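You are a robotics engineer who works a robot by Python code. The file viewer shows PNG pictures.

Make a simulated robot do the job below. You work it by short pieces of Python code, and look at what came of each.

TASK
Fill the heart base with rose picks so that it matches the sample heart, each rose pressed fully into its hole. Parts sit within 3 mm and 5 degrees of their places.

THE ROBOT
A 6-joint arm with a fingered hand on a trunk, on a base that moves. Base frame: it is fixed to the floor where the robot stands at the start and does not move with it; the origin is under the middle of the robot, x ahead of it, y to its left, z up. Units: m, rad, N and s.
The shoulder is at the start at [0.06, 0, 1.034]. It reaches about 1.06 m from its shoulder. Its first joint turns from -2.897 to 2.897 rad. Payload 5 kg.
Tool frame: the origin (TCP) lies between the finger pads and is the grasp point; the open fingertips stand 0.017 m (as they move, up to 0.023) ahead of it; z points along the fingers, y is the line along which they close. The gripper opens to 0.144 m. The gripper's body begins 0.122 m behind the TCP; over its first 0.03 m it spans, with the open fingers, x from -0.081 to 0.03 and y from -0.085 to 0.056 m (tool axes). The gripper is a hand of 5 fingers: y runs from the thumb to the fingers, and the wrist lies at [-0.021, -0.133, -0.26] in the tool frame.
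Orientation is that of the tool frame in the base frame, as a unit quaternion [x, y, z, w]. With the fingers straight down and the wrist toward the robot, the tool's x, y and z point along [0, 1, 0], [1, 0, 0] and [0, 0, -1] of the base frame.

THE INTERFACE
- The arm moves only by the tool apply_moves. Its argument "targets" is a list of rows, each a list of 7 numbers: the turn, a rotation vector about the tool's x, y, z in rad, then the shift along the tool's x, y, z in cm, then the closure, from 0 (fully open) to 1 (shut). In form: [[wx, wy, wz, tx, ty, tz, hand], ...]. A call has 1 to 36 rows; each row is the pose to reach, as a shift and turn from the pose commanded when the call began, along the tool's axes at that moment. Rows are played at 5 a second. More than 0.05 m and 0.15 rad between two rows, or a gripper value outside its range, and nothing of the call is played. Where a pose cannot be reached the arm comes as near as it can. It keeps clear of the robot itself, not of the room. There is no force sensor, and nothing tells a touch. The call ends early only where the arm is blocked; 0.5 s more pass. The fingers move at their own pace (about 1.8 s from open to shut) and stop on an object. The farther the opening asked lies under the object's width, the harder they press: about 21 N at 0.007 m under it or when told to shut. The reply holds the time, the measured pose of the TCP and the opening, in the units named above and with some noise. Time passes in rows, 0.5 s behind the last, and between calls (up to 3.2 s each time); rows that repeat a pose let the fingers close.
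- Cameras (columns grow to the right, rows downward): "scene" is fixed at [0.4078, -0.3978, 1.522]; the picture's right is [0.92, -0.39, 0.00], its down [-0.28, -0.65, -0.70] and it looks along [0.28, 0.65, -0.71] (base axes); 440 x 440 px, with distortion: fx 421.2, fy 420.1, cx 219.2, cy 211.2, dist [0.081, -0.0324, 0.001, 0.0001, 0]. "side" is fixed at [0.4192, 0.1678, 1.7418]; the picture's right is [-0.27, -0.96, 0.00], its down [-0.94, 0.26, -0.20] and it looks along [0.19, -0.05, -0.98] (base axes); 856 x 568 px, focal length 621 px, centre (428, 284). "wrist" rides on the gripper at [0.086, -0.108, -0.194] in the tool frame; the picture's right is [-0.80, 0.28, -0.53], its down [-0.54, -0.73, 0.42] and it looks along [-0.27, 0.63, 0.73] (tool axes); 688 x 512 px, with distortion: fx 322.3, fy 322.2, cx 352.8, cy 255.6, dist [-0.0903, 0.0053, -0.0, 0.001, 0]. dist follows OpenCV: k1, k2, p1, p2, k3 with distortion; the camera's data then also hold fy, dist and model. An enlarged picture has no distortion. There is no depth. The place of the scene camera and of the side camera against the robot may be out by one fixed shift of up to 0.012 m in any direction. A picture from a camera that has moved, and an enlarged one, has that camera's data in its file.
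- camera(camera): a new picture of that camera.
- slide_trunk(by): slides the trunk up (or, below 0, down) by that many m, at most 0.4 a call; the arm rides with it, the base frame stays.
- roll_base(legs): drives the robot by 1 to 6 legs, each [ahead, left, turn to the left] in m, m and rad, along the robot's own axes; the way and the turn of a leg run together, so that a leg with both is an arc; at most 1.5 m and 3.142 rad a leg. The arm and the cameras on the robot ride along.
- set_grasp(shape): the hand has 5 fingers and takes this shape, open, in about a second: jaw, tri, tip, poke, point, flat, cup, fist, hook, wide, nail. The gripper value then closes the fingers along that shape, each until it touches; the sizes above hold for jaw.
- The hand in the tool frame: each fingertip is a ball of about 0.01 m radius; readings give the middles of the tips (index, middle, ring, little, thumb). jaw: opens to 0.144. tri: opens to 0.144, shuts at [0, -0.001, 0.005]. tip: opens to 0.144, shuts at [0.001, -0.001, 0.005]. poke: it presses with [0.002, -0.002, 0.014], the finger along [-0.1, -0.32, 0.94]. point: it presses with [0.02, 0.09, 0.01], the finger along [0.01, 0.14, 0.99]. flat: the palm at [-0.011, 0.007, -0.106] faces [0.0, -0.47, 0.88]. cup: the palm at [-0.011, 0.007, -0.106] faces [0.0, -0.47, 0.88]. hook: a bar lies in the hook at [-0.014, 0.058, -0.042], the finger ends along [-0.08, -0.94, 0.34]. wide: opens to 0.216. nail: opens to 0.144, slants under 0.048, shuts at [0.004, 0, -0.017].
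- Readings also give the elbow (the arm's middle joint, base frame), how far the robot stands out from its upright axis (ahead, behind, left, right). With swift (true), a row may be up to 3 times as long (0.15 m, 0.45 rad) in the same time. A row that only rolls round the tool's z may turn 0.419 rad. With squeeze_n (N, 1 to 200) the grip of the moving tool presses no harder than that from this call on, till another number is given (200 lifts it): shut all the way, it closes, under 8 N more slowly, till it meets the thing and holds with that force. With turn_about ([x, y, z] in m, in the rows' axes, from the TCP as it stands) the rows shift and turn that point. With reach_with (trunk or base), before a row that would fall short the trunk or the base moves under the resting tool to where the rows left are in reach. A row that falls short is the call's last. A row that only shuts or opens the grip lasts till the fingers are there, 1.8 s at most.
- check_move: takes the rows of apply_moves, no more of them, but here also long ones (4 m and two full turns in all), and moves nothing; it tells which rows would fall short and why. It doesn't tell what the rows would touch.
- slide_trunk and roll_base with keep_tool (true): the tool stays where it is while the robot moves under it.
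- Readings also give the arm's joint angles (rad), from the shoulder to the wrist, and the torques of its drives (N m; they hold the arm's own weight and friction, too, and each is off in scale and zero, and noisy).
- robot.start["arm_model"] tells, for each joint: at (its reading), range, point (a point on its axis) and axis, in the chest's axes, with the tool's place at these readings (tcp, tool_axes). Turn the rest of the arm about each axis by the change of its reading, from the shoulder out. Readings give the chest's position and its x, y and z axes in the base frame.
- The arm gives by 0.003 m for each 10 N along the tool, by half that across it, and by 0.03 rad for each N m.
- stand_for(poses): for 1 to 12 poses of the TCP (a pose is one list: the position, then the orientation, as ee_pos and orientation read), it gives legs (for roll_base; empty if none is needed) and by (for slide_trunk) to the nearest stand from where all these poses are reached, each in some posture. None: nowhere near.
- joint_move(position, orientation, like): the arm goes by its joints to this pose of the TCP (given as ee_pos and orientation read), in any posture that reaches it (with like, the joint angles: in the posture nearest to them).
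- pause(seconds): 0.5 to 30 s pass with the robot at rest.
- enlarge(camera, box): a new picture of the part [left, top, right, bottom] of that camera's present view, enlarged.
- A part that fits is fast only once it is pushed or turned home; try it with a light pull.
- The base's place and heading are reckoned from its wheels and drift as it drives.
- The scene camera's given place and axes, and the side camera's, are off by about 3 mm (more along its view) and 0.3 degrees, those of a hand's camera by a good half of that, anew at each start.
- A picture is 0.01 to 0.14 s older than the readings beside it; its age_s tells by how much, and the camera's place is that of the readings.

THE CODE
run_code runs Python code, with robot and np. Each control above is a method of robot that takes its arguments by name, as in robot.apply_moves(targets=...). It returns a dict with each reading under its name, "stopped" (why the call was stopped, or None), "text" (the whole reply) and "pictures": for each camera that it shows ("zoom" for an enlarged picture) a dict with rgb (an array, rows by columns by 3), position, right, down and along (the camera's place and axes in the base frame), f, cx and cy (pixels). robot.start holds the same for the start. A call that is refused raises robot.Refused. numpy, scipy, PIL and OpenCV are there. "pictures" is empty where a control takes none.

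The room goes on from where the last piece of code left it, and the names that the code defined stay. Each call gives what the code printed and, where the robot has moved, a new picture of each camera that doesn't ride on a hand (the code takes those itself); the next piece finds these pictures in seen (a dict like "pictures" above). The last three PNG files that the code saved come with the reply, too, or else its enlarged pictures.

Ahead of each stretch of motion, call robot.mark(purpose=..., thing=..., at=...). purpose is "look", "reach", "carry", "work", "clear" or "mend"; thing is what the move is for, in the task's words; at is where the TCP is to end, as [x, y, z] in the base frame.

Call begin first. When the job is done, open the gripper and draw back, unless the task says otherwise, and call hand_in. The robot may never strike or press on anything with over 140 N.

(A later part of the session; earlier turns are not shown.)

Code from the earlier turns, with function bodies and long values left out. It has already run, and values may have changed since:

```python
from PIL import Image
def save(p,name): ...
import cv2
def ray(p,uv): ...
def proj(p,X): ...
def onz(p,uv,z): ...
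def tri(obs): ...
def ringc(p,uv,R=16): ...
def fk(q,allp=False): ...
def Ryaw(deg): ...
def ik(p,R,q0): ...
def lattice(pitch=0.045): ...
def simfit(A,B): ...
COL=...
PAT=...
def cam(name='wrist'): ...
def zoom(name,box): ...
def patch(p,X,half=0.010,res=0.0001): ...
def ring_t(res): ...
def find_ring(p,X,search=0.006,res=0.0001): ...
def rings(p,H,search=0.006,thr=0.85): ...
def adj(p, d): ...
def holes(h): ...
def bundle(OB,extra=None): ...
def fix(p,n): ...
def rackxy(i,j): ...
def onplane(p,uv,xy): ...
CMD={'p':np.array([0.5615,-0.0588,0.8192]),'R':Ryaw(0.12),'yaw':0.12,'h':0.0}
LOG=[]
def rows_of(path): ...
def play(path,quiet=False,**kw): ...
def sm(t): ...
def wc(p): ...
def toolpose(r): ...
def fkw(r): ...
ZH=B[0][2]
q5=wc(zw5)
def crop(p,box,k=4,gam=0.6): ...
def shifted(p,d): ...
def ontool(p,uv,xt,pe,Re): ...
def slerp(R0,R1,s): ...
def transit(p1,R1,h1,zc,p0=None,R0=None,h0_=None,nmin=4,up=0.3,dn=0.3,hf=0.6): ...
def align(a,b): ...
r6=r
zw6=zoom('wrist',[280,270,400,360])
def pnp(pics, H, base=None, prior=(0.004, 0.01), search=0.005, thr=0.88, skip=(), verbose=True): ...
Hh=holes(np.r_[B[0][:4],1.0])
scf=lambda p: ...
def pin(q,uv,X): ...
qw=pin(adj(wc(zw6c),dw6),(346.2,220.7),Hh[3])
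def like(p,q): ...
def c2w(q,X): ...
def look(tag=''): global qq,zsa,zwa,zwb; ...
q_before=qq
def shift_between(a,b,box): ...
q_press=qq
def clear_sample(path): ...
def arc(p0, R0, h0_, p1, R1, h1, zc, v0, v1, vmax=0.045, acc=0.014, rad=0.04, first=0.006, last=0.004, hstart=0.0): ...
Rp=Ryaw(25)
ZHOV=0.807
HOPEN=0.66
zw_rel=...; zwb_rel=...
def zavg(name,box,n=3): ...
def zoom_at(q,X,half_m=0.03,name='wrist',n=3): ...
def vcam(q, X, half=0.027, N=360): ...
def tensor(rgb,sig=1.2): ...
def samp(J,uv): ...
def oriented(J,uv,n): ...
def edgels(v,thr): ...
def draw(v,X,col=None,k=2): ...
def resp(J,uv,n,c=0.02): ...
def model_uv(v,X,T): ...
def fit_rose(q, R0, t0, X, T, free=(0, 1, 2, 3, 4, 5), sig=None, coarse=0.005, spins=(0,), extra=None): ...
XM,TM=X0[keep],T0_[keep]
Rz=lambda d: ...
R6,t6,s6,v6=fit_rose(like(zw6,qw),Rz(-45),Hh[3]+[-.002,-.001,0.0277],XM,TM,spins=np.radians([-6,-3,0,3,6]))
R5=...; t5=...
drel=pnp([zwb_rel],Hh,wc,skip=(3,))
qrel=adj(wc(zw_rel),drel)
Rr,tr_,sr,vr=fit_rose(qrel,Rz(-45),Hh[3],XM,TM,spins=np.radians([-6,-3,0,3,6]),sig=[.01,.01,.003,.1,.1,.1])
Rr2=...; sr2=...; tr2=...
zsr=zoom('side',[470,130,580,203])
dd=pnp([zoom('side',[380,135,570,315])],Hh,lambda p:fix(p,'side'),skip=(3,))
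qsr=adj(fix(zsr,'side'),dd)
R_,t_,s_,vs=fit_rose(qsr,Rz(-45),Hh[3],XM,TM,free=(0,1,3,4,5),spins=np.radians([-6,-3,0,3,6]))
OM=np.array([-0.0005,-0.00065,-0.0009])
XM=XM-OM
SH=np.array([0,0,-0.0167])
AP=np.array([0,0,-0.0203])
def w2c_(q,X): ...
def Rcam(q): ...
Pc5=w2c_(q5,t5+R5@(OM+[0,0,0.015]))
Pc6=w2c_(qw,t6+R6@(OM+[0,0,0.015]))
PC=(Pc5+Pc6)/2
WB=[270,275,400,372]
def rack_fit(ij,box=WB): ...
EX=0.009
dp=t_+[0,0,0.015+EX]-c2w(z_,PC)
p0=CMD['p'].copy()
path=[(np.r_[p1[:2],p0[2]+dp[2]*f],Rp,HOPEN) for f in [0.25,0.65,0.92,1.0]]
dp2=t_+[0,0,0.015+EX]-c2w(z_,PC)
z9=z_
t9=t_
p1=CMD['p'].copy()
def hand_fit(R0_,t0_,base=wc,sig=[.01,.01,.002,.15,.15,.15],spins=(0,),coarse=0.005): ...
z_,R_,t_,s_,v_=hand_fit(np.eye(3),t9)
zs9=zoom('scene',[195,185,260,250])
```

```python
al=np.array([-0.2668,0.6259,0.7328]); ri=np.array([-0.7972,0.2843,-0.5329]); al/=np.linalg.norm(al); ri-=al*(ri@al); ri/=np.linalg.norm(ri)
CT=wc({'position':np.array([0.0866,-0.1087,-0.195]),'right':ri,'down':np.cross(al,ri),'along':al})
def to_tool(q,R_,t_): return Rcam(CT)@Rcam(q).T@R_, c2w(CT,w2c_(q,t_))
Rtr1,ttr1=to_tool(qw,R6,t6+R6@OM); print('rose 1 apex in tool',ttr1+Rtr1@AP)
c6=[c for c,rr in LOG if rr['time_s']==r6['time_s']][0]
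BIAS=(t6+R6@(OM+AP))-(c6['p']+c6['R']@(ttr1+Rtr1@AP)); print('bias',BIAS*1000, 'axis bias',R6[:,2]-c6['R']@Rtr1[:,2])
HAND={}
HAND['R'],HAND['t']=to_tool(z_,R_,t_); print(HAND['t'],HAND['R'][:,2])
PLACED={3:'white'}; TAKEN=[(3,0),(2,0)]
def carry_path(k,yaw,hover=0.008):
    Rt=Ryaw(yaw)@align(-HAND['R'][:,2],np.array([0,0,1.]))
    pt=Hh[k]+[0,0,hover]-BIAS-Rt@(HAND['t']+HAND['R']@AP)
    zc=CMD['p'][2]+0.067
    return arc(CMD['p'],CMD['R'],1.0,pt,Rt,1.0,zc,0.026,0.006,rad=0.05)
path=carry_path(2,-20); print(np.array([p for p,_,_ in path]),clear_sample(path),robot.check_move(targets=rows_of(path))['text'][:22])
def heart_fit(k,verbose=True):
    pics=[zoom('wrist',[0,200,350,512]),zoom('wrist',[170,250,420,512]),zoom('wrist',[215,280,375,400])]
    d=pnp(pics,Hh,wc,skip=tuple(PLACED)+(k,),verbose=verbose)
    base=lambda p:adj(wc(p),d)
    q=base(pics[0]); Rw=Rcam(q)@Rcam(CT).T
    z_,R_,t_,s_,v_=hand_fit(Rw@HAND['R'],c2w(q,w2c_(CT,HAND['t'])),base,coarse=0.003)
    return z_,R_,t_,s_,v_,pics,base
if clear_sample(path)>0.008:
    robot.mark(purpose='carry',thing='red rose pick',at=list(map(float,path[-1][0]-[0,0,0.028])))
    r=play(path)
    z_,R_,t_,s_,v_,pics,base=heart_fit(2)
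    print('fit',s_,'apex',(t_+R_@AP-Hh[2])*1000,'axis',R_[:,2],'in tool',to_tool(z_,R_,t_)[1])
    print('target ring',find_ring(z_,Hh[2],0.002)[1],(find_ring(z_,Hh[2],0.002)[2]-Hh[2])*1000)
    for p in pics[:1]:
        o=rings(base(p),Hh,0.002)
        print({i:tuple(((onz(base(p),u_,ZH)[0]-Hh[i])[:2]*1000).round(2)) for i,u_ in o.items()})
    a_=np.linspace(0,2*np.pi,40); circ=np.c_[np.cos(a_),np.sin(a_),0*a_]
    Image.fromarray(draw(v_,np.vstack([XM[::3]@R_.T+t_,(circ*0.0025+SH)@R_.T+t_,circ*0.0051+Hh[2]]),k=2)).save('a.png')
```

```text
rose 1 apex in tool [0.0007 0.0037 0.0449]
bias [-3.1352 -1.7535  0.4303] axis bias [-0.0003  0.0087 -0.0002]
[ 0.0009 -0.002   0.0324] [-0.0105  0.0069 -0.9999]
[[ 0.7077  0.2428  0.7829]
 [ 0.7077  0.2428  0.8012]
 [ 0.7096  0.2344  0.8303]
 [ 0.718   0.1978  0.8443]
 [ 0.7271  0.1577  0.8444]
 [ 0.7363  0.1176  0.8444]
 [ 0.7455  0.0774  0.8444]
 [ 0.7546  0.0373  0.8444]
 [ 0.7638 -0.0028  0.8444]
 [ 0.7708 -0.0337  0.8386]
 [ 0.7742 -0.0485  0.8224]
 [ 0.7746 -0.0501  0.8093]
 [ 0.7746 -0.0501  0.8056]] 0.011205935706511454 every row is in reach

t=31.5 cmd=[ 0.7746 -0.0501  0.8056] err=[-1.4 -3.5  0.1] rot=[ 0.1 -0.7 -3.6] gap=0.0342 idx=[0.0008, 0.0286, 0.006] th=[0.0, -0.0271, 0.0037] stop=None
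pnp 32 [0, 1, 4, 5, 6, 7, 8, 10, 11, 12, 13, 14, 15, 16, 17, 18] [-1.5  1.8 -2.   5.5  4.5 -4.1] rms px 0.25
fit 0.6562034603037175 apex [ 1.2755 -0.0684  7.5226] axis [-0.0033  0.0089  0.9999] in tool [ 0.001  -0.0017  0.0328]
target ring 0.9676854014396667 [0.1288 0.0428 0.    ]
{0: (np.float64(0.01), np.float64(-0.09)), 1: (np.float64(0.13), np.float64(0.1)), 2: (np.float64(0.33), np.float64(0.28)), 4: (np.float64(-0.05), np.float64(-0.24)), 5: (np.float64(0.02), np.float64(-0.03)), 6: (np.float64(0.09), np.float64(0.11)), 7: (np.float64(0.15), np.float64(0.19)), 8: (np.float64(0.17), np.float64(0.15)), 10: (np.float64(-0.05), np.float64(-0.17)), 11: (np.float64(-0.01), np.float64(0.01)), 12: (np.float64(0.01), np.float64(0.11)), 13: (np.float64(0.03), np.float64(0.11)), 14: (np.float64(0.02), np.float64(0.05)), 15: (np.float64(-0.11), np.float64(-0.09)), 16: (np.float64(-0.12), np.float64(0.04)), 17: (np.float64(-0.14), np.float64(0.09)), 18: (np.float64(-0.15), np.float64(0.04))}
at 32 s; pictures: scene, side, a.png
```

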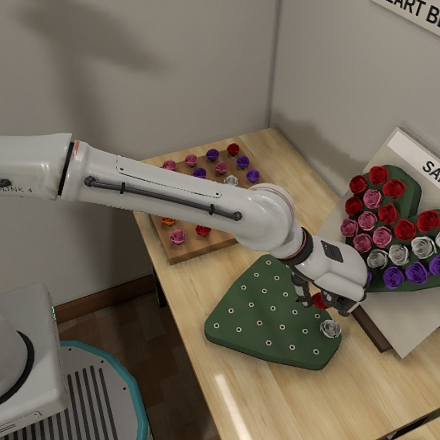

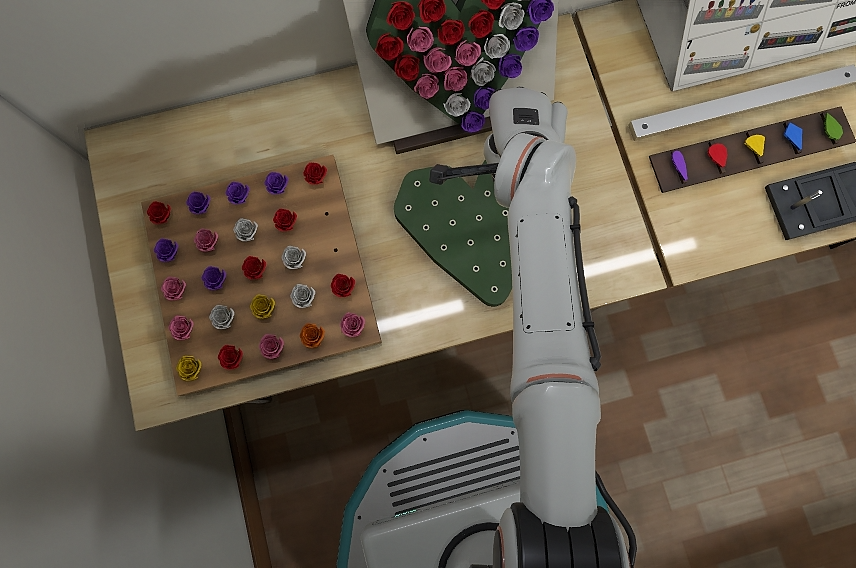

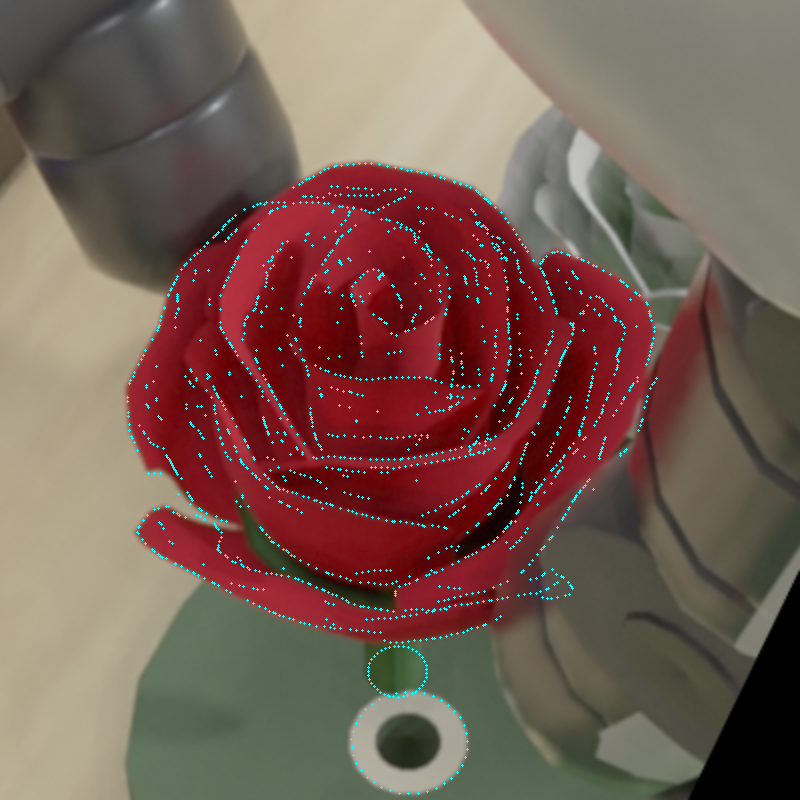

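```python
def insert_path(k,R_,t_,ring_off,over=0.003):
    ap=t_+R_@AP; e=ap-Hh[k]-ring_off
    Rc_=align(R_[:,2],np.array([0,0,1.])) if np.hypot(*R_[:2,2])>0.015 else np.eye(3)
    R1=Rc_@CMD['R']; a_t=HAND['t']+HAND['R']@AP
    p1=CMD['p']+CMD['R']@a_t-R1@a_t-np.r_[e[:2],0]
    home=p1[2]-e[2]+AP[2]
    zs=[home-AP[2]+0.0035,home-AP[2]-0.0005,home+0.0135,home+0.006,home,home-over]
    return [(np.r_[p1[:2],z],R1,1.0) for z in zs],home
HAND['R'],HAND['t']=to_tool(z_,R_,t_)
path,home=insert_path(2,R_,t_,np.array([0.0001,0,0])); print(np.array([p for p,_,_ in path]))
robot.mark(purpose='work',thing='red rose pick',at=list(map(float,path[-2][0])))
tq0=np.array(r['joint torques'])
r=play(path)
z_,R_,t_,s_,v_,pics,base=heart_fit(2)
print('fit',s_,'origin',(t_-Hh[2])*1000,'axis',R_[:,2],'slip',(to_tool(z_,R_,t_)[1]-HAND['t'])*1000,'dtorque',np.array(r['joint torques'])-tq0,'fk',(fkw(r)[0]-CMD['p'])*1000)
Image.fromarray(draw(v_,XM[::3]@R_.T+t_,k=1)).save('a.png')
```

```text
[[ 0.7734 -0.0501  0.8016]
 [ 0.7734 -0.0501  0.7976]
 [ 0.7734 -0.0501  0.7913]
 [ 0.7734 -0.0501  0.7838]
 [ 0.7734 -0.0501  0.7778]
 [ 0.7734 -0.0501  0.7748]]
t=33.0 cmd=[ 0.7734 -0.0501  0.7748] err=[-0.5 -1.7  2.1] rot=[ 1.2 -2.3 -3.5] gap=0.0345 idx=[0.0008, 0.0286, 0.006] th=[0.0, -0.0271, 0.0037] stop=None
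pnp 29 [0, 1, 4, 5, 6, 7, 10, 11, 12, 13, 14, 15, 16, 17, 18] [-1.7  1.3 -1.2  5.4  7.  -3.9] rms px 0.25
fit 0.6530604172486759 origin [ 0.1136 -0.0759 -0.1399] axis [0.0018 0.0338 0.9994] slip [-0.8571 -0.1693 -1.0293] dtorque [-0.3   3.51  0.    2.21  0.6   0.37  0.08] fk [-0.7855 -2.542   2.7815]
at 33 s; pictures: scene, side, a.png
```

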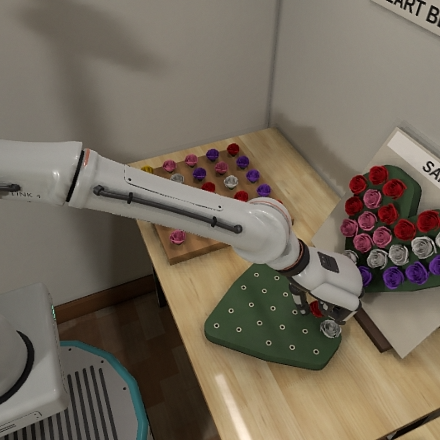

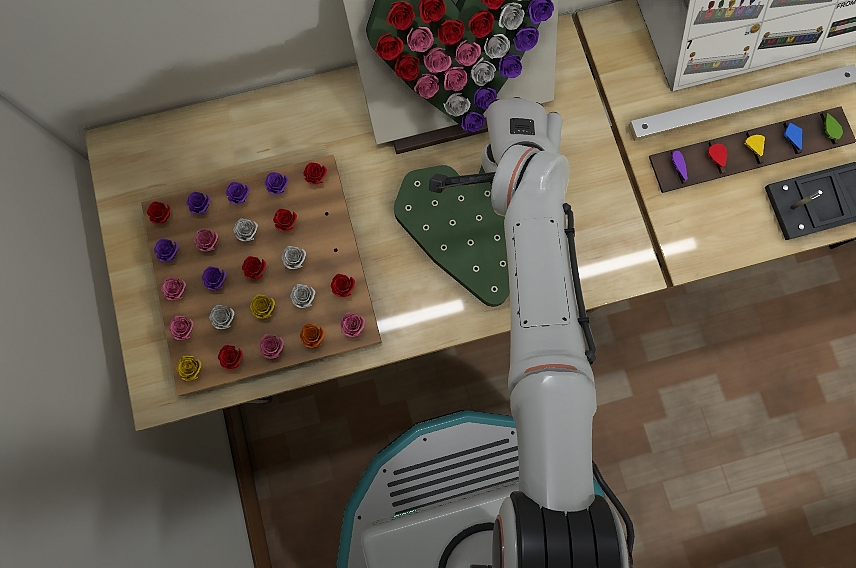

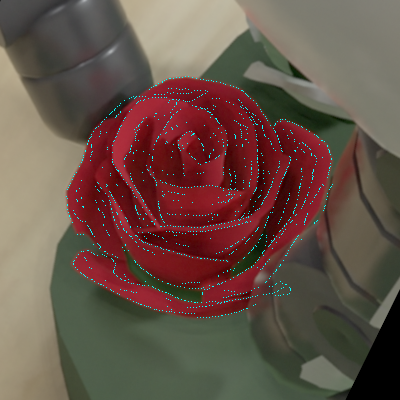

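```python
def pull(k,home,up=0.0008):
    p=CMD['p'].copy(); R=CMD['R']; tq=np.array(LOG[-1][1]['joint torques'])
    r=play([(np.r_[p[:2],home+up],R,1.0)]*2,quiet=True)
    o=heart_fit(k,False); z_,R_,t_,s_=o[:4]
    print(f'pull {k}: fit {s_:.2f} origin',((t_-Hh[k])*1000).round(1),'axis',R_[:2,2].round(3),'slip',((to_tool(z_,R_,t_)[1]-HAND['t'])*1000).round(1),'dtq',(np.array(r['joint torques'])-tq0)[[1,3]].round(1),'fk',((fkw(r)[0]-CMD['p'])*1000).round(1))
    return (t_-Hh[k])[2],o
HB=np.array([-0.0004,0.0011,0])   # learned offset of the hover over the rack
def hover_pose(ij): return np.r_[rackxy(*ij)-(Rp@np.array([0,-0.0012,0]))[:2],ZHOV]+HB
def leave_and_reach(k,ij,hrel=HOPEN,yaw=25):
    p0=CMD['p'].copy(); R0=CMD['R']; p0[2]-=0.0008
    path=arc(p0,R0,hrel,hover_pose(ij),Ryaw(yaw),HOPEN,0.822,0.026,0.004)
    c=clear_sample(path); assert c>0.008,c
    assert robot.check_move(targets=rows_of(path))['text'].startswith('every')
    robot.mark(purpose='clear',thing=PAT[k]+' rose pick',at=list(map(float,p0+[0,0,0.03])))
    play([(p0,R0,hrel)],quiet=True)
    o=heart_fit(k,False); print(f'let go {k}: fit {o[3]:.2f} origin',((o[2]-Hh[k])*1000).round(1),'axis',o[1][:2,2].round(3))
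    PLACED[k]=PAT[k]
    robot.mark(purpose='reach',thing=COL[ij[0]][ij[1]]+' rose pick',at=list(map(float,np.r_[path[-1][0][:2],0.78])))
    return play(path),o
zs10=zoom('scene',[285,265,360,340]); save(zs10,'b.png')
dz,o=pull(2,home)
if dz<0.0006:
    r,o2=leave_and_reach(2,(2,2))
    z_,R_,t_,s_,v_=rack_fit((2,2)); print(t_,s_,(t_+[0,0,0.015+EX]-c2w(z_,PC))*1000)
    save(z_ if False else {'rgb':z_['rgb']},'a.png')
```

```text
pull 2: fit 0.65 origin [-0.1 -0.5 -0.6] axis [-0.003  0.022] slip [-0.8  0.2 -0.2] dtq [-1.1  0. ] fk [-0.6 -2.  -0. ]
Traceback (most recent call last):
  File "code41", line 24, in <module>
    r,o2=leave_and_reach(2,(2,2))
         ~~~~~~~~~~~~~~~^^^^^^^^^
  File "code41", line 13, in leave_and_reach
    c=clear_sample(path); assert c>0.008,c
                                 ^^^^^^^
AssertionError: 0.005940525627022655
at 33 s; pictures: scene, side, b.png
```

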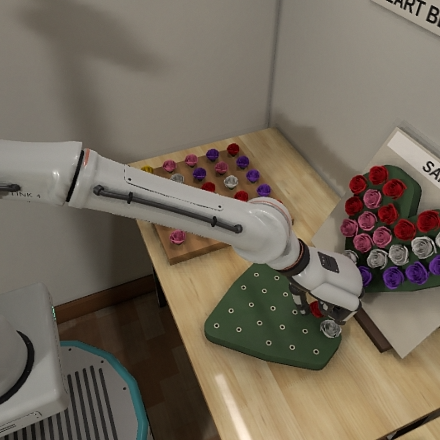

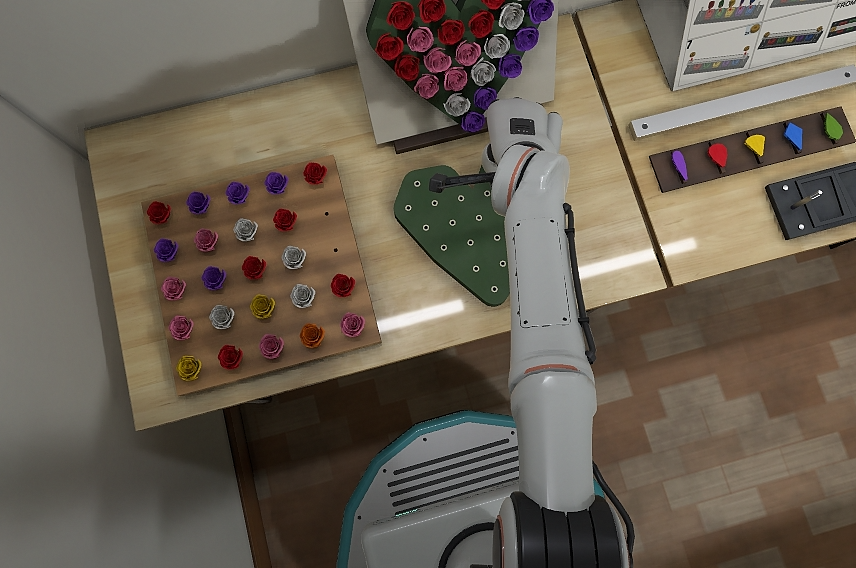

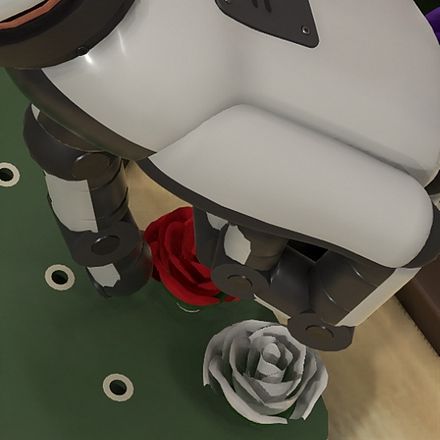

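```python
def bow(path,p0,b,start=True):
    p1=path[-1][0]; dv=(p1-p0)[:2]; D=np.linalg.norm(dv); out=[]
    for p,R,h in path:
        f=np.clip((p-p0)[:2]@dv/D**2,0,1); g=f if start else 1-f
        out.append((p+np.array([-b,0,0])*(1-np.exp(-g*D/0.035))*(1-sm((g-0.15)/0.85)),R,h))
    return out
def safe(path,p0,start):
    for b in [0,0.01,0.02,0.03,0.045]:
        q=bow(path,p0,b,start); ends=min(clear_sample([(p0,path[0][1],0)]),clear_sample(path[-1:]))
        if clear_sample(q)>min(0.016,ends-0.003): break
    c=clear_sample(q); assert c>0.007,c
    steps=np.linalg.norm(np.diff([p0]+[p for p,_,_ in q],axis=0),axis=1); assert steps.max()<0.0499,steps
    t=robot.check_move(targets=rows_of(q))['text']; assert t.startswith('every'),t
    return q
def leave_and_reach(k,ij,hrel=HOPEN,yaw=25,zrel=None):
    p0=CMD['p'].copy(); R0=CMD['R']
    if zrel is not None: p0[2]=zrel
    path=safe(arc(p0,R0,hrel,hover_pose(ij),Ryaw(yaw),HOPEN,0.822,0.026,0.004,vmax=0.044),p0,True)
    robot.mark(purpose='clear',thing=PAT[k]+' rose pick',at=list(map(float,p0+[0,0,0.03])))
    r=play([(p0,R0,hrel)],quiet=True)
    o=heart_fit(k,False); print(f'let go {k}: gap {r["finger_gap"]} fit {o[3]:.2f} origin',((o[2]-Hh[k])*1000).round(1),'axis',o[1][:2,2].round(3))
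    PLACED[k]=PAT[k]
    robot.mark(purpose='reach',thing=COL[ij[0]][ij[1]]+' rose pick',at=list(map(float,np.r_[path[-1][0][:2],0.78])))
    return play(path),o
dz,o=pull(2,home,0.0023)
if dz<0.0005:
    r,o2=leave_and_reach(2,(2,2),hrel=0.72,zrel=home+0.0005)
    z_,R_,t_,s_,v_=rack_fit((2,2)); print(t_,s_,(t_+[0,0,0.015+EX]-c2w(z_,PC))*1000)
    save({'rgb':o2[0]['rgb']},'a.png')
```

```text
pull 2: fit 0.64 origin [-0.3  0.1 -0.4] axis [-0.002  0.006] slip [ 0. -0. -0.] dtq [-4.5 -1.6] fk [-1.5 -1.6 -2.2]
Traceback (most recent call last):
  File "code42", line 28, in <module>
    r,o2=leave_and_reach(2,(2,2),hrel=0.72,zrel=home+0.0005)
         ~~~~~~~~~~~~~~~^^^^^^^^^^^^^^^^^^^^^^^^^^^^^^^^^^^^
  File "code42", line 19, in leave_and_reach
    path=safe(arc(p0,R0,hrel,hover_pose(ij),Ryaw(yaw),HOPEN,0.822,0.026,0.004,vmax=0.044),p0,True)
  File "code42", line 12, in safe
    c=clear_sample(q); assert c>0.007,c
                              ^^^^^^^
AssertionError: 0.005960344557138276
at 34 s; pictures: scene, side, 243_zoom.png, 244_zoom.png, 245_zoom.png
```

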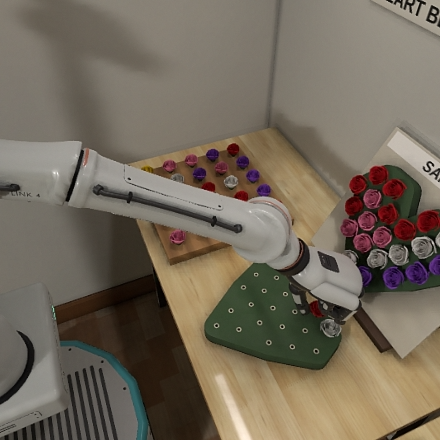

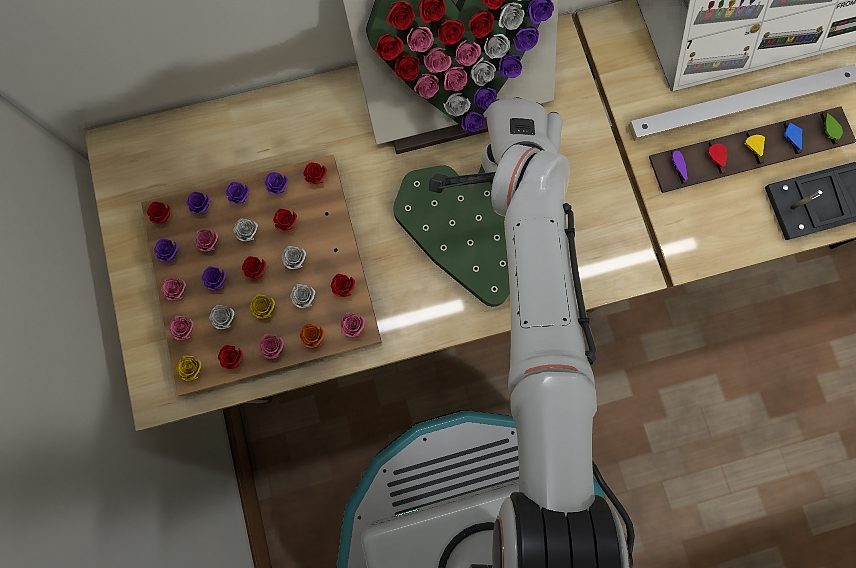

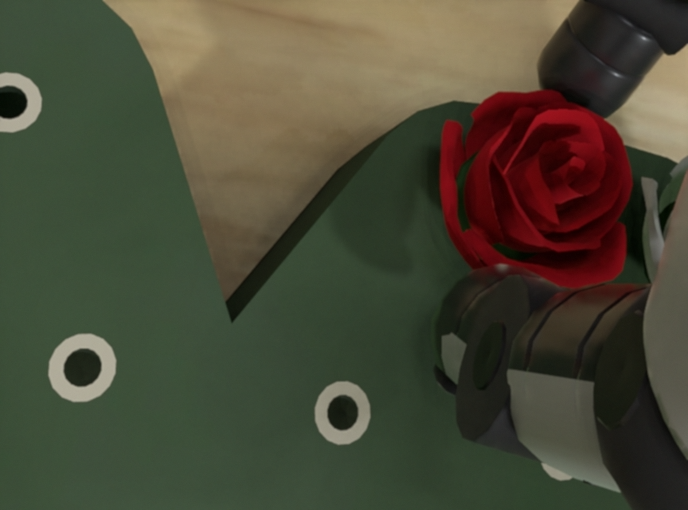

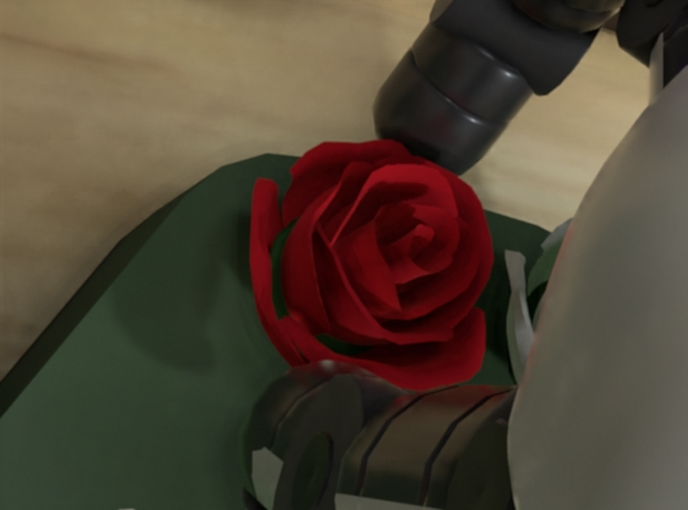

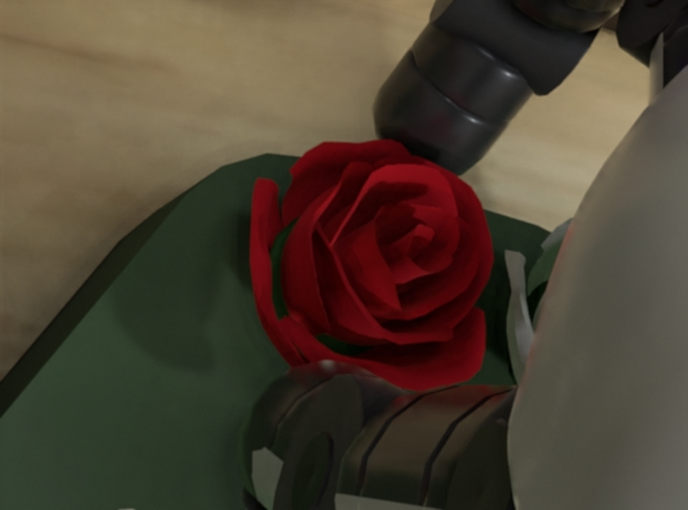

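```python
def safe(path,p0,start):
    for b in [0,0.01,0.02,0.03,0.045]:
        q=bow(path,p0,b,start); ends=min(clear_sample([(p0,path[0][1],0)]),clear_sample(path[-1:]))
        if clear_sample(q)>min(0.016,ends-0.001): break
    c=clear_sample(q); assert c>min(0.007,ends-0.001) and c>0.004,c
    steps=np.linalg.norm(np.diff([p0]+[p for p,_,_ in q],axis=0),axis=1); assert steps.max()<0.0499,steps
    t=robot.check_move(targets=rows_of(q))['text']; assert t.startswith('every'),t
    return q
r,o2=leave_and_reach(2,(2,2),hrel=0.72,zrel=home+0.0005)
z_,R_,t_,s_,v_=rack_fit((2,2)); print(t_,s_,(t_+[0,0,0.015+EX]-c2w(z_,PC))*1000)
save({'rgb':o2[0]['rgb']},'a.png')
```

```text
let go 2: gap 0.0363 fit 0.66 origin [-0.2 -0.5 -0.5] axis [-0.003  0.015]
t=38.8 cmd=[0.7083 0.3733 0.807 ] err=[ 2.  -0.8 -0.9] rot=[-1.7  1.1 -7.1] gap=0.046 idx=[0.0005, 0.035, 0.0063] th=[-0.0003, -0.0346, 0.0037] stop=None
[0.7084 0.3715 0.7443] 0.7526885725520926 [ -0.2422  -0.5046 -28.0971]
at 39 s; pictures: scene, side, a.png
```

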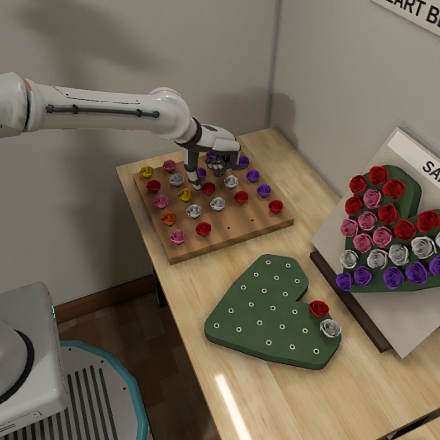

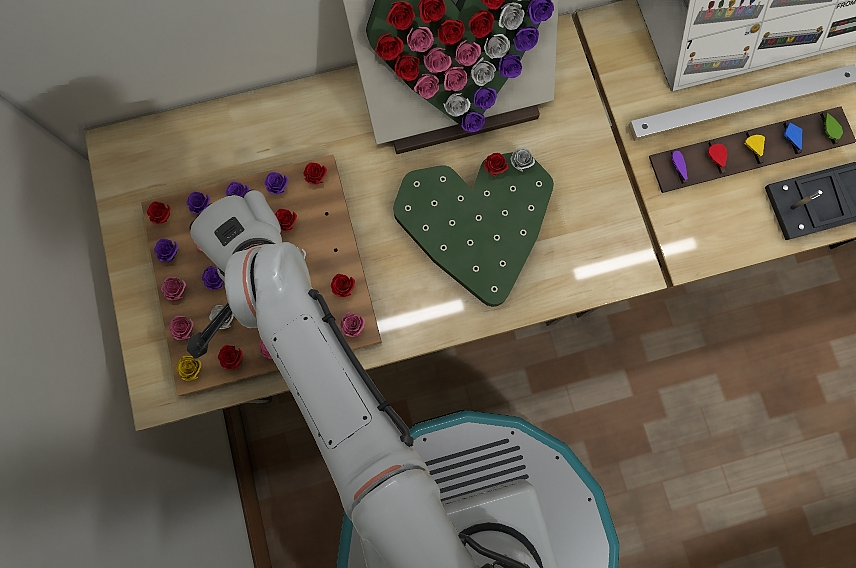

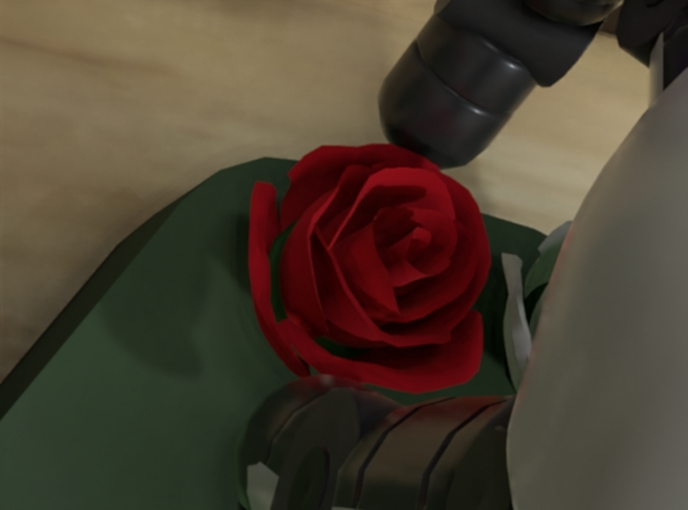

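```python
print('PC in tool',c2w(CT,PC))
zz_=o[0]; qt=like(zz_,CT)
Rr_,tt_=to_tool(o[0],o[1],o[2]); print('rose origin in tool',tt_)
im=(np.clip(zz_['rgb']/255,0,1)**0.5*255).astype(np.uint8).copy()
for X,c in [((0.0008,0.0275,0.006),(0,255,255)),((0,-0.0275,0.0037),(0,255,255))]:
    X=np.array(X); uu=proj(qt,X)[0]; cv2.circle(im,(int(uu[0]),int(uu[1])),int(qt['f']*0.01/np.linalg.norm(X-qt['position'])),c,1)
for hgt in [0.01,0.02,0.03]:
    for p in proj(qt,(circ*0.0175+[0,0,hgt])@Rr_.T+tt_): cv2.circle(im,(int(p[0]),int(p[1])),1,(255,255,0),-1)
Image.fromarray(im).save('a.png')
zf=zavg('wrist',[320,215,440,320]); Image.fromarray(crop(zf,(0,0,688,512),1,0.45)).save('b.png')
uu=proj(fix(seen['scene'],'scene'),CMD['p'])[0]; zg=zavg('scene',[uu[0]-22,uu[1]-28,uu[0]+28,uu[1]+22]); Image.fromarray(crop(zg,(0,0,440,440),1.5,0.5)).save('c.png')
```

```text
PC in tool [ 0.     -0.0016  0.0099]
rose origin in tool [ 0.0011 -0.0017  0.0328]
at 39 s; pictures: a.png, b.png, c.png
```

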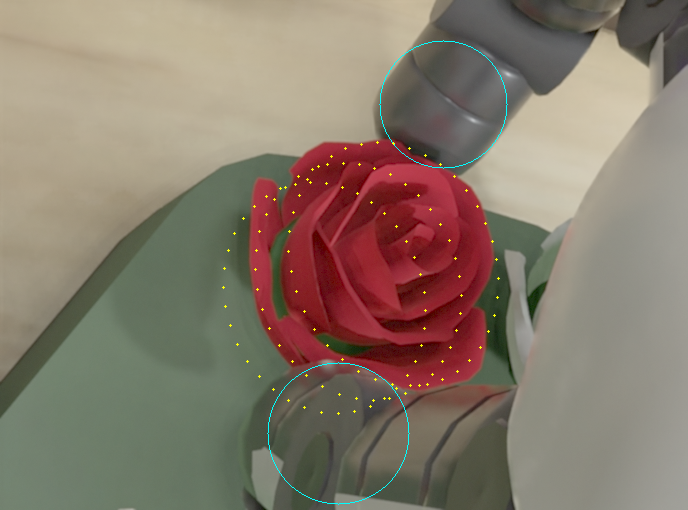

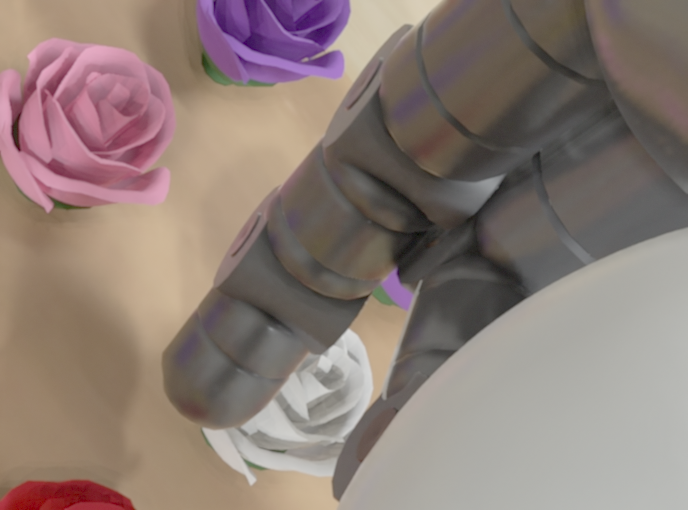

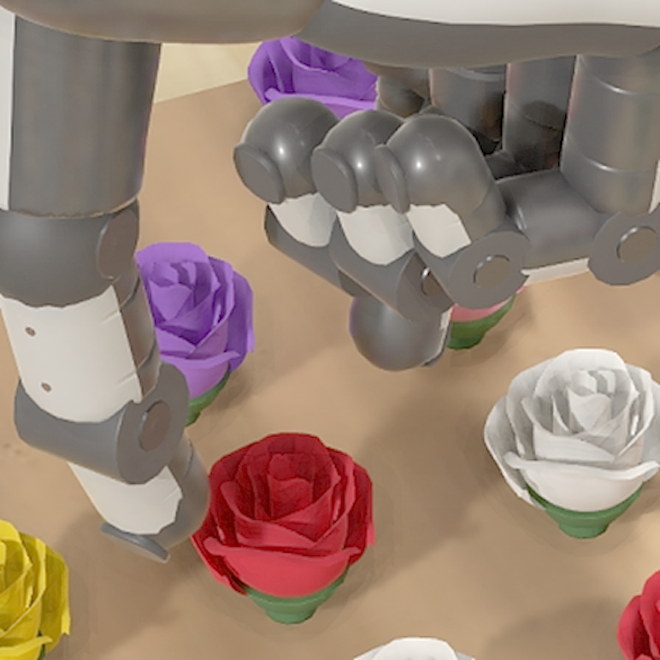

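```python
DB=np.array([-0.0002,0.0004])
def grip(ij,zg,R=None):
    R=CMD['R']
    z_,R_,t_,s_,v_=rack_fit(ij); assert s_>0.5,s_
    dp=t_+[0,0,0.024]-c2w(z_,PC); assert np.hypot(*dp[:2])<0.006,dp
    p0=CMD['p'].copy(); xy=p0[:2]+dp[:2]+DB
    path=[(np.r_[xy,p0[2]+(zg-p0[2])*f],R,HOPEN) for f in [0.25,0.65,0.92,1.0]]+[(np.r_[xy,zg],R,1.0)]
    r=play(path,quiet=True)
    z2,R2,t2,s2,v2=hand_fit(np.eye(3),t_,coarse=0.004)
    HAND['R'],HAND['t']=to_tool(z2,R2,t2); TAKEN.append(ij)
    print(f'grip {ij}: hover off',(dp[:2]*1000).round(1),f'fit {s_:.2f}/{s2:.2f} gap {r["finger_gap"]} origin in tool',(HAND['t']*1000).round(1),'axis',HAND['R'][:2,2].round(3),'tips',r['fingertips'][0],r['fingertips'][4])
    return r,z2,s2
r,z2,s2=grip((2,2),0.7811)
save({'rgb':z2['rgb']},'a.png')
```

```text
grip (2, 2): hover off [-0.2 -0.5] fit 0.76/0.63 gap 0.0337 origin in tool [-1.4 -2.2 36.2] axis [-0.009 -0.093] tips [0.0, 0.024, 0.0058] [0.0006, -0.0303, 0.0042]
at 41 s; pictures: scene, side, a.png
```

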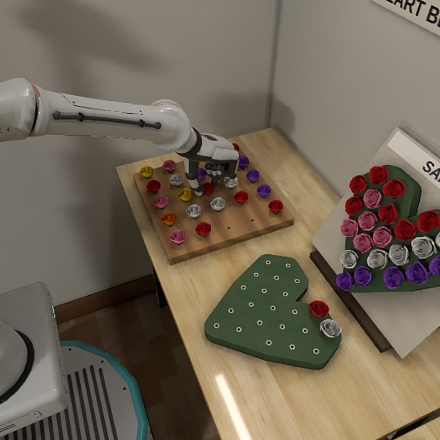

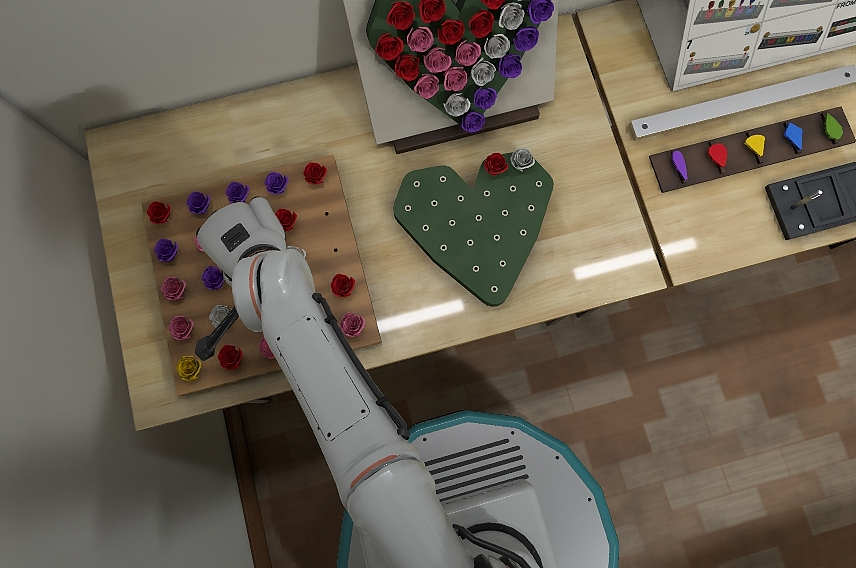

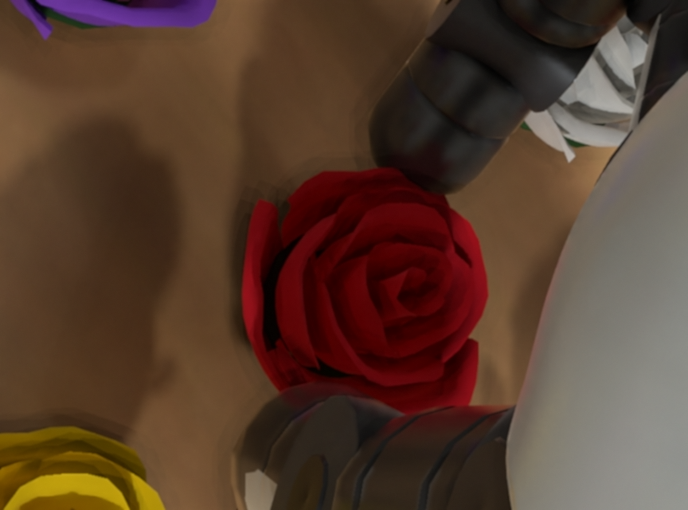

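```python
BIAS=np.array([-0.0022,-0.0018,0.0])
def carry(k,yaw):
    p0=CMD['p'].copy()
    Rt=Ryaw(yaw)@align(-HAND['R'][:,2],np.array([0,0,1.]))
    pt=Hh[k]+[0,0,0.008]-BIAS-Rt@(HAND['t']+HAND['R']@AP)
    path=safe(arc(p0,CMD['R'],1.0,pt,Rt,1.0,p0[2]+0.067,0.026,0.006,rad=0.05,vmax=0.044),p0,False)
    robot.mark(purpose='carry',thing=PAT[k]+' rose pick',at=list(map(float,pt-[0,0,0.028])))
    r=play(path,quiet=True)
    z_,R_,t_,s_,v_,pics,base=heart_fit(k,False)
    old=HAND['t'].copy(); HAND['R'],HAND['t']=to_tool(z_,R_,t_)
    _,sc,Y=find_ring(z_,Hh[k],0.0015); ro=(Y-Hh[k]) if sc>0.85 else np.zeros(3)
    print(f'hover {k}: fit {s_:.2f} apex',((t_+R_@AP-Hh[k])*1000).round(1),'axis',R_[:2,2].round(3),'moved in hand',((HAND['t']-old)*1000).round(1),f'ring {sc:.2f}',(ro[:2]*1000).round(2),'gap',r['finger_gap'])
    pic=draw(v_,np.vstack([XM[::6]@R_.T+t_,(circ*0.0025+SH)@R_.T+t_,circ*0.0051+Hh[k]]),k=1)
    return r,R_,t_,s_,ro,pic
r,R_,t_,s_,ro,pic=carry(1,-20)
Image.fromarray(pic).save('a.png')
```

```text
hover 1: fit 0.62 apex [2. 0. 7.] axis [-0.025  0.01 ] moved in hand [ 0.4  1.  -0.2] ring 0.91 [-0.06  0.15] gap 0.0338
at 45 s; pictures: scene, side, a.png
```

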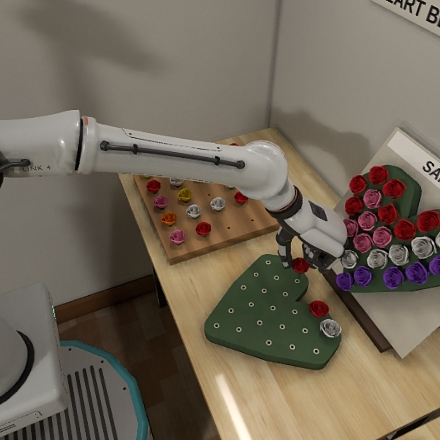

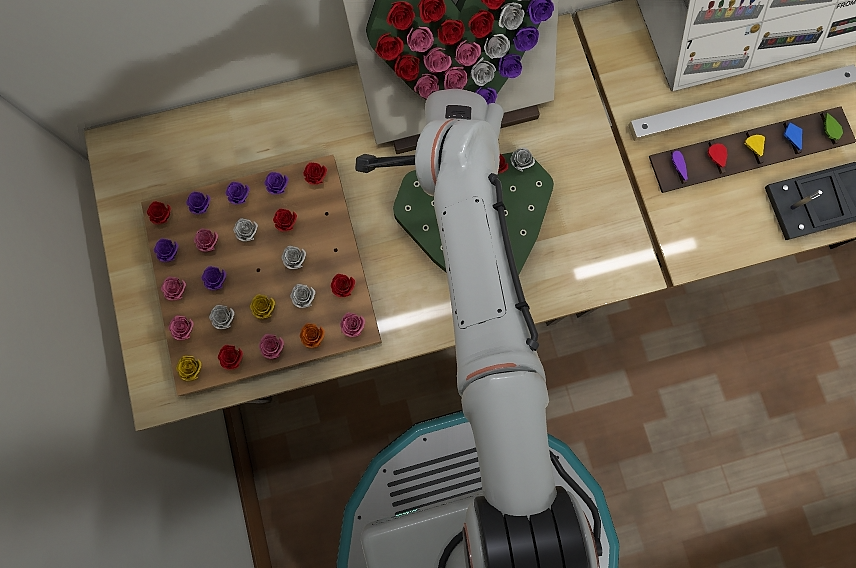

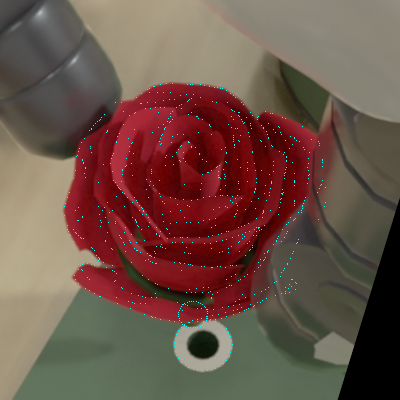

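```python
def partial_path(k,R_,t_,ro,stop=0.0105):
    path,home=insert_path(k,R_,t_,ro); p,R1,_=path[0]
    zs=[home-AP[2]+0.0035,home-AP[2]-0.0005,home+stop+0.0035,home+stop]
    return [(np.r_[p[:2],z],R1,1.0) for z in zs],home
def report(k,tag):
    o=heart_fit(k,False); z_,R_,t_,s_=o[:4]; r=LOG[-1][1]
    print(f'{tag} {k}: fit {s_:.2f} origin',((t_-Hh[k])*1000).round(1),'axis',R_[:2,2].round(3),'in tool',(to_tool(z_,R_,t_)[1]*1000).round(1),'tq',np.array(r['joint torques'])[[1,3]],'fk',((fkw(r)[0]-CMD['p'])*1000).round(1),'gap',r['finger_gap'])
    return o
def seat_fit(k,hs=(0,0.003,0.006,0.009),tag='seat'):
    # pose of a rose that stands in hole k, free of the hand
    pics=[zoom('wrist',[0,200,350,512]),zoom('wrist',[170,250,420,512]),zoom('wrist',[215,280,375,400])]
    d=pnp(pics,Hh,wc,skip=tuple(PLACED)+(k,),verbose=False); base=lambda p:adj(wc(p),d)
    z_=base(zavg('wrist',WB,2)); best=None
    for h in hs:
        R_,t_,s_,v_=fit_rose(z_,SPIN[k],Hh[k]+[0,0,h],XM,TM,sig=[.003,.003,.004,.1,.1,.1],coarse=0.0015)
        if best is None or s_.mean()>best[3]: best=(z_,R_,t_,s_.mean(),v_)
    z_,R_,t_,s_,v_=best; r=LOG[-1][1]
    print(f'{tag} {k}: fit {s_:.2f} origin',((t_-Hh[k])*1000).round(1),'axis',R_[:2,2].round(3),'in tool',(to_tool(z_,R_,t_)[1]*1000).round(1),'tq',np.array(r['joint torques'])[[1,3]],'fk',((fkw(r)[0]-CMD['p'])*1000).round(1),'gap',r['finger_gap'])
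    return best
SPIN={}
path,home=partial_path(1,R_,t_,ro)
robot.mark(purpose='carry',thing='red rose pick',at=list(map(float,path[-1][0])))
r=play(path,quiet=True); o=report(1,'half in'); SPIN[1]=align(o[1][:,2],np.array([0,0,1.]))@o[1]
if abs((o[2]-Hh[1])[2]-0.0105)<0.002 and np.hypot(*(o[2]-Hh[1])[:2])<0.0015:
    r=play([(CMD['p'],CMD['R'],0.68)]); b=seat_fit(1,tag='let go')
    save({'rgb':b[0]['rgb']},'a.png')
    uu=proj(fix(seen['scene'],'scene'),Hh[1])[0]; save(zoom('scene',[uu[0]-25,uu[1]-38,uu[0]+25,uu[1]+12]),'b.png')
```

```text
half in 1: fit 0.63 origin [ 0.2 -0.6 11. ] axis [-0.002  0.001] in tool [-1.1 -1.3 35.9] tq [-41.65 -16.29] fk [ 0.6 -1.5 -0. ] gap 0.0338
t=47.7 cmd=[0.7843 0.0401 0.7925] err=[ 0.9 -1.9 -0.4] rot=[-0.6  3.9 -8.6] gap=0.0464 idx=[-0.0005, 0.0344, 0.0059] th=[0.0004, -0.0356, 0.0042] stop=None
let go 1: fit 0.67 origin [ 0.1 -0.3 -0.4] axis [-0.003  0.007] in tool [-0.7 -0.2 47.4] tq [-41.63 -16.47] fk [ 0.6 -1.5 -0. ] gap 0.0464
at 48 s; pictures: scene, side, a.png, b.png
```

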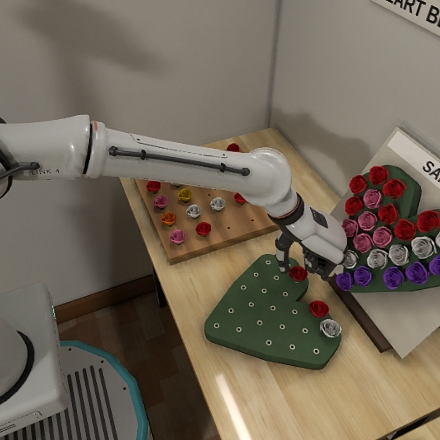

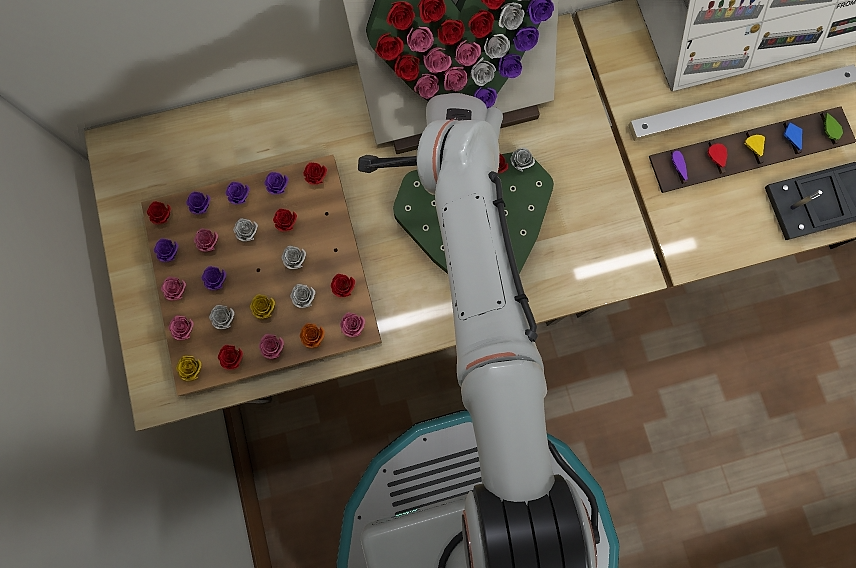

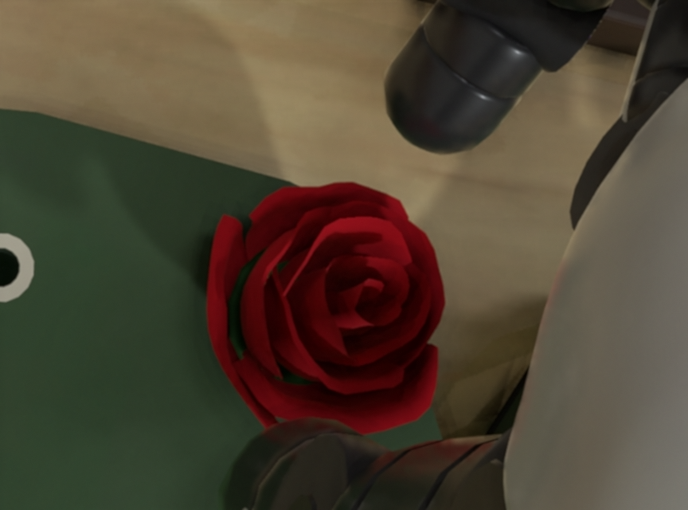

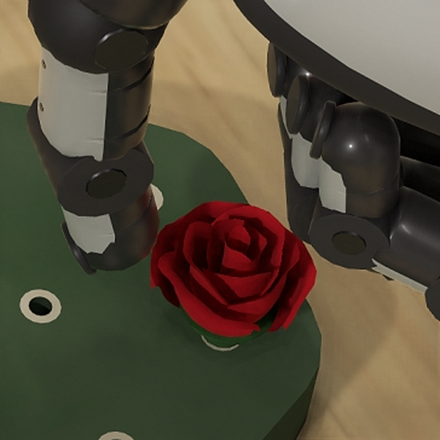

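```python
tq0=np.array(r['joint torques'])
o_t=to_tool(b[0],b[1],b[2])[1]            # the rose's foot in the tool frame
foot=CMD['p']+CMD['R']@o_t               # the same in commanded coordinates
Ru=Ryaw(-20); ctr=np.array([0.0,-0.0016,0])
def top_pose(h): return foot+[0,0,h]-Ru@ctr
robot.mark(purpose='work',thing='red rose pick',at=list(map(float,top_pose(0.049))))
path=[(top_pose(0.058),slerp(CMD['R'],Ru,0.6),0.68),(top_pose(0.059),Ru,0.85),(top_pose(0.058),Ru,1.0),(top_pose(0.055),Ru,1.0),(top_pose(0.050),Ru,1.0)]
r=play(path); print(np.array(r['joint torques'])-tq0)
b2=seat_fit(1,hs=(0,),tag='press')
save({'rgb':b2[0]['rgb']},'a.png'); save(zoom('scene',[uu[0]-25,uu[1]-38,uu[0]+25,uu[1]+12]),'b.png')
```

```text
t=50.4 cmd=[0.7798 0.0406 0.7954] err=[ 2.5 -2.3  5.3] rot=[-2.1 -3.9 -3.6] gap=0.0 idx=[0.0022, 0.0059, 0.006] th=[0.0004, -0.0092, 0.004] stop=None
[-0.11 12.23  0.16  5.39  0.19  1.18 -0.09]
press 1: fit 0.46 origin [-0.3 -0.4 -1.3] axis [0.002 0.003] in tool [-0.5 -4.7 56.8] tq [-29.4  -11.08] fk [ 3.1 -2.   6.5] gap 0.0
at 50 s; pictures: scene, side, a.png, b.png
```

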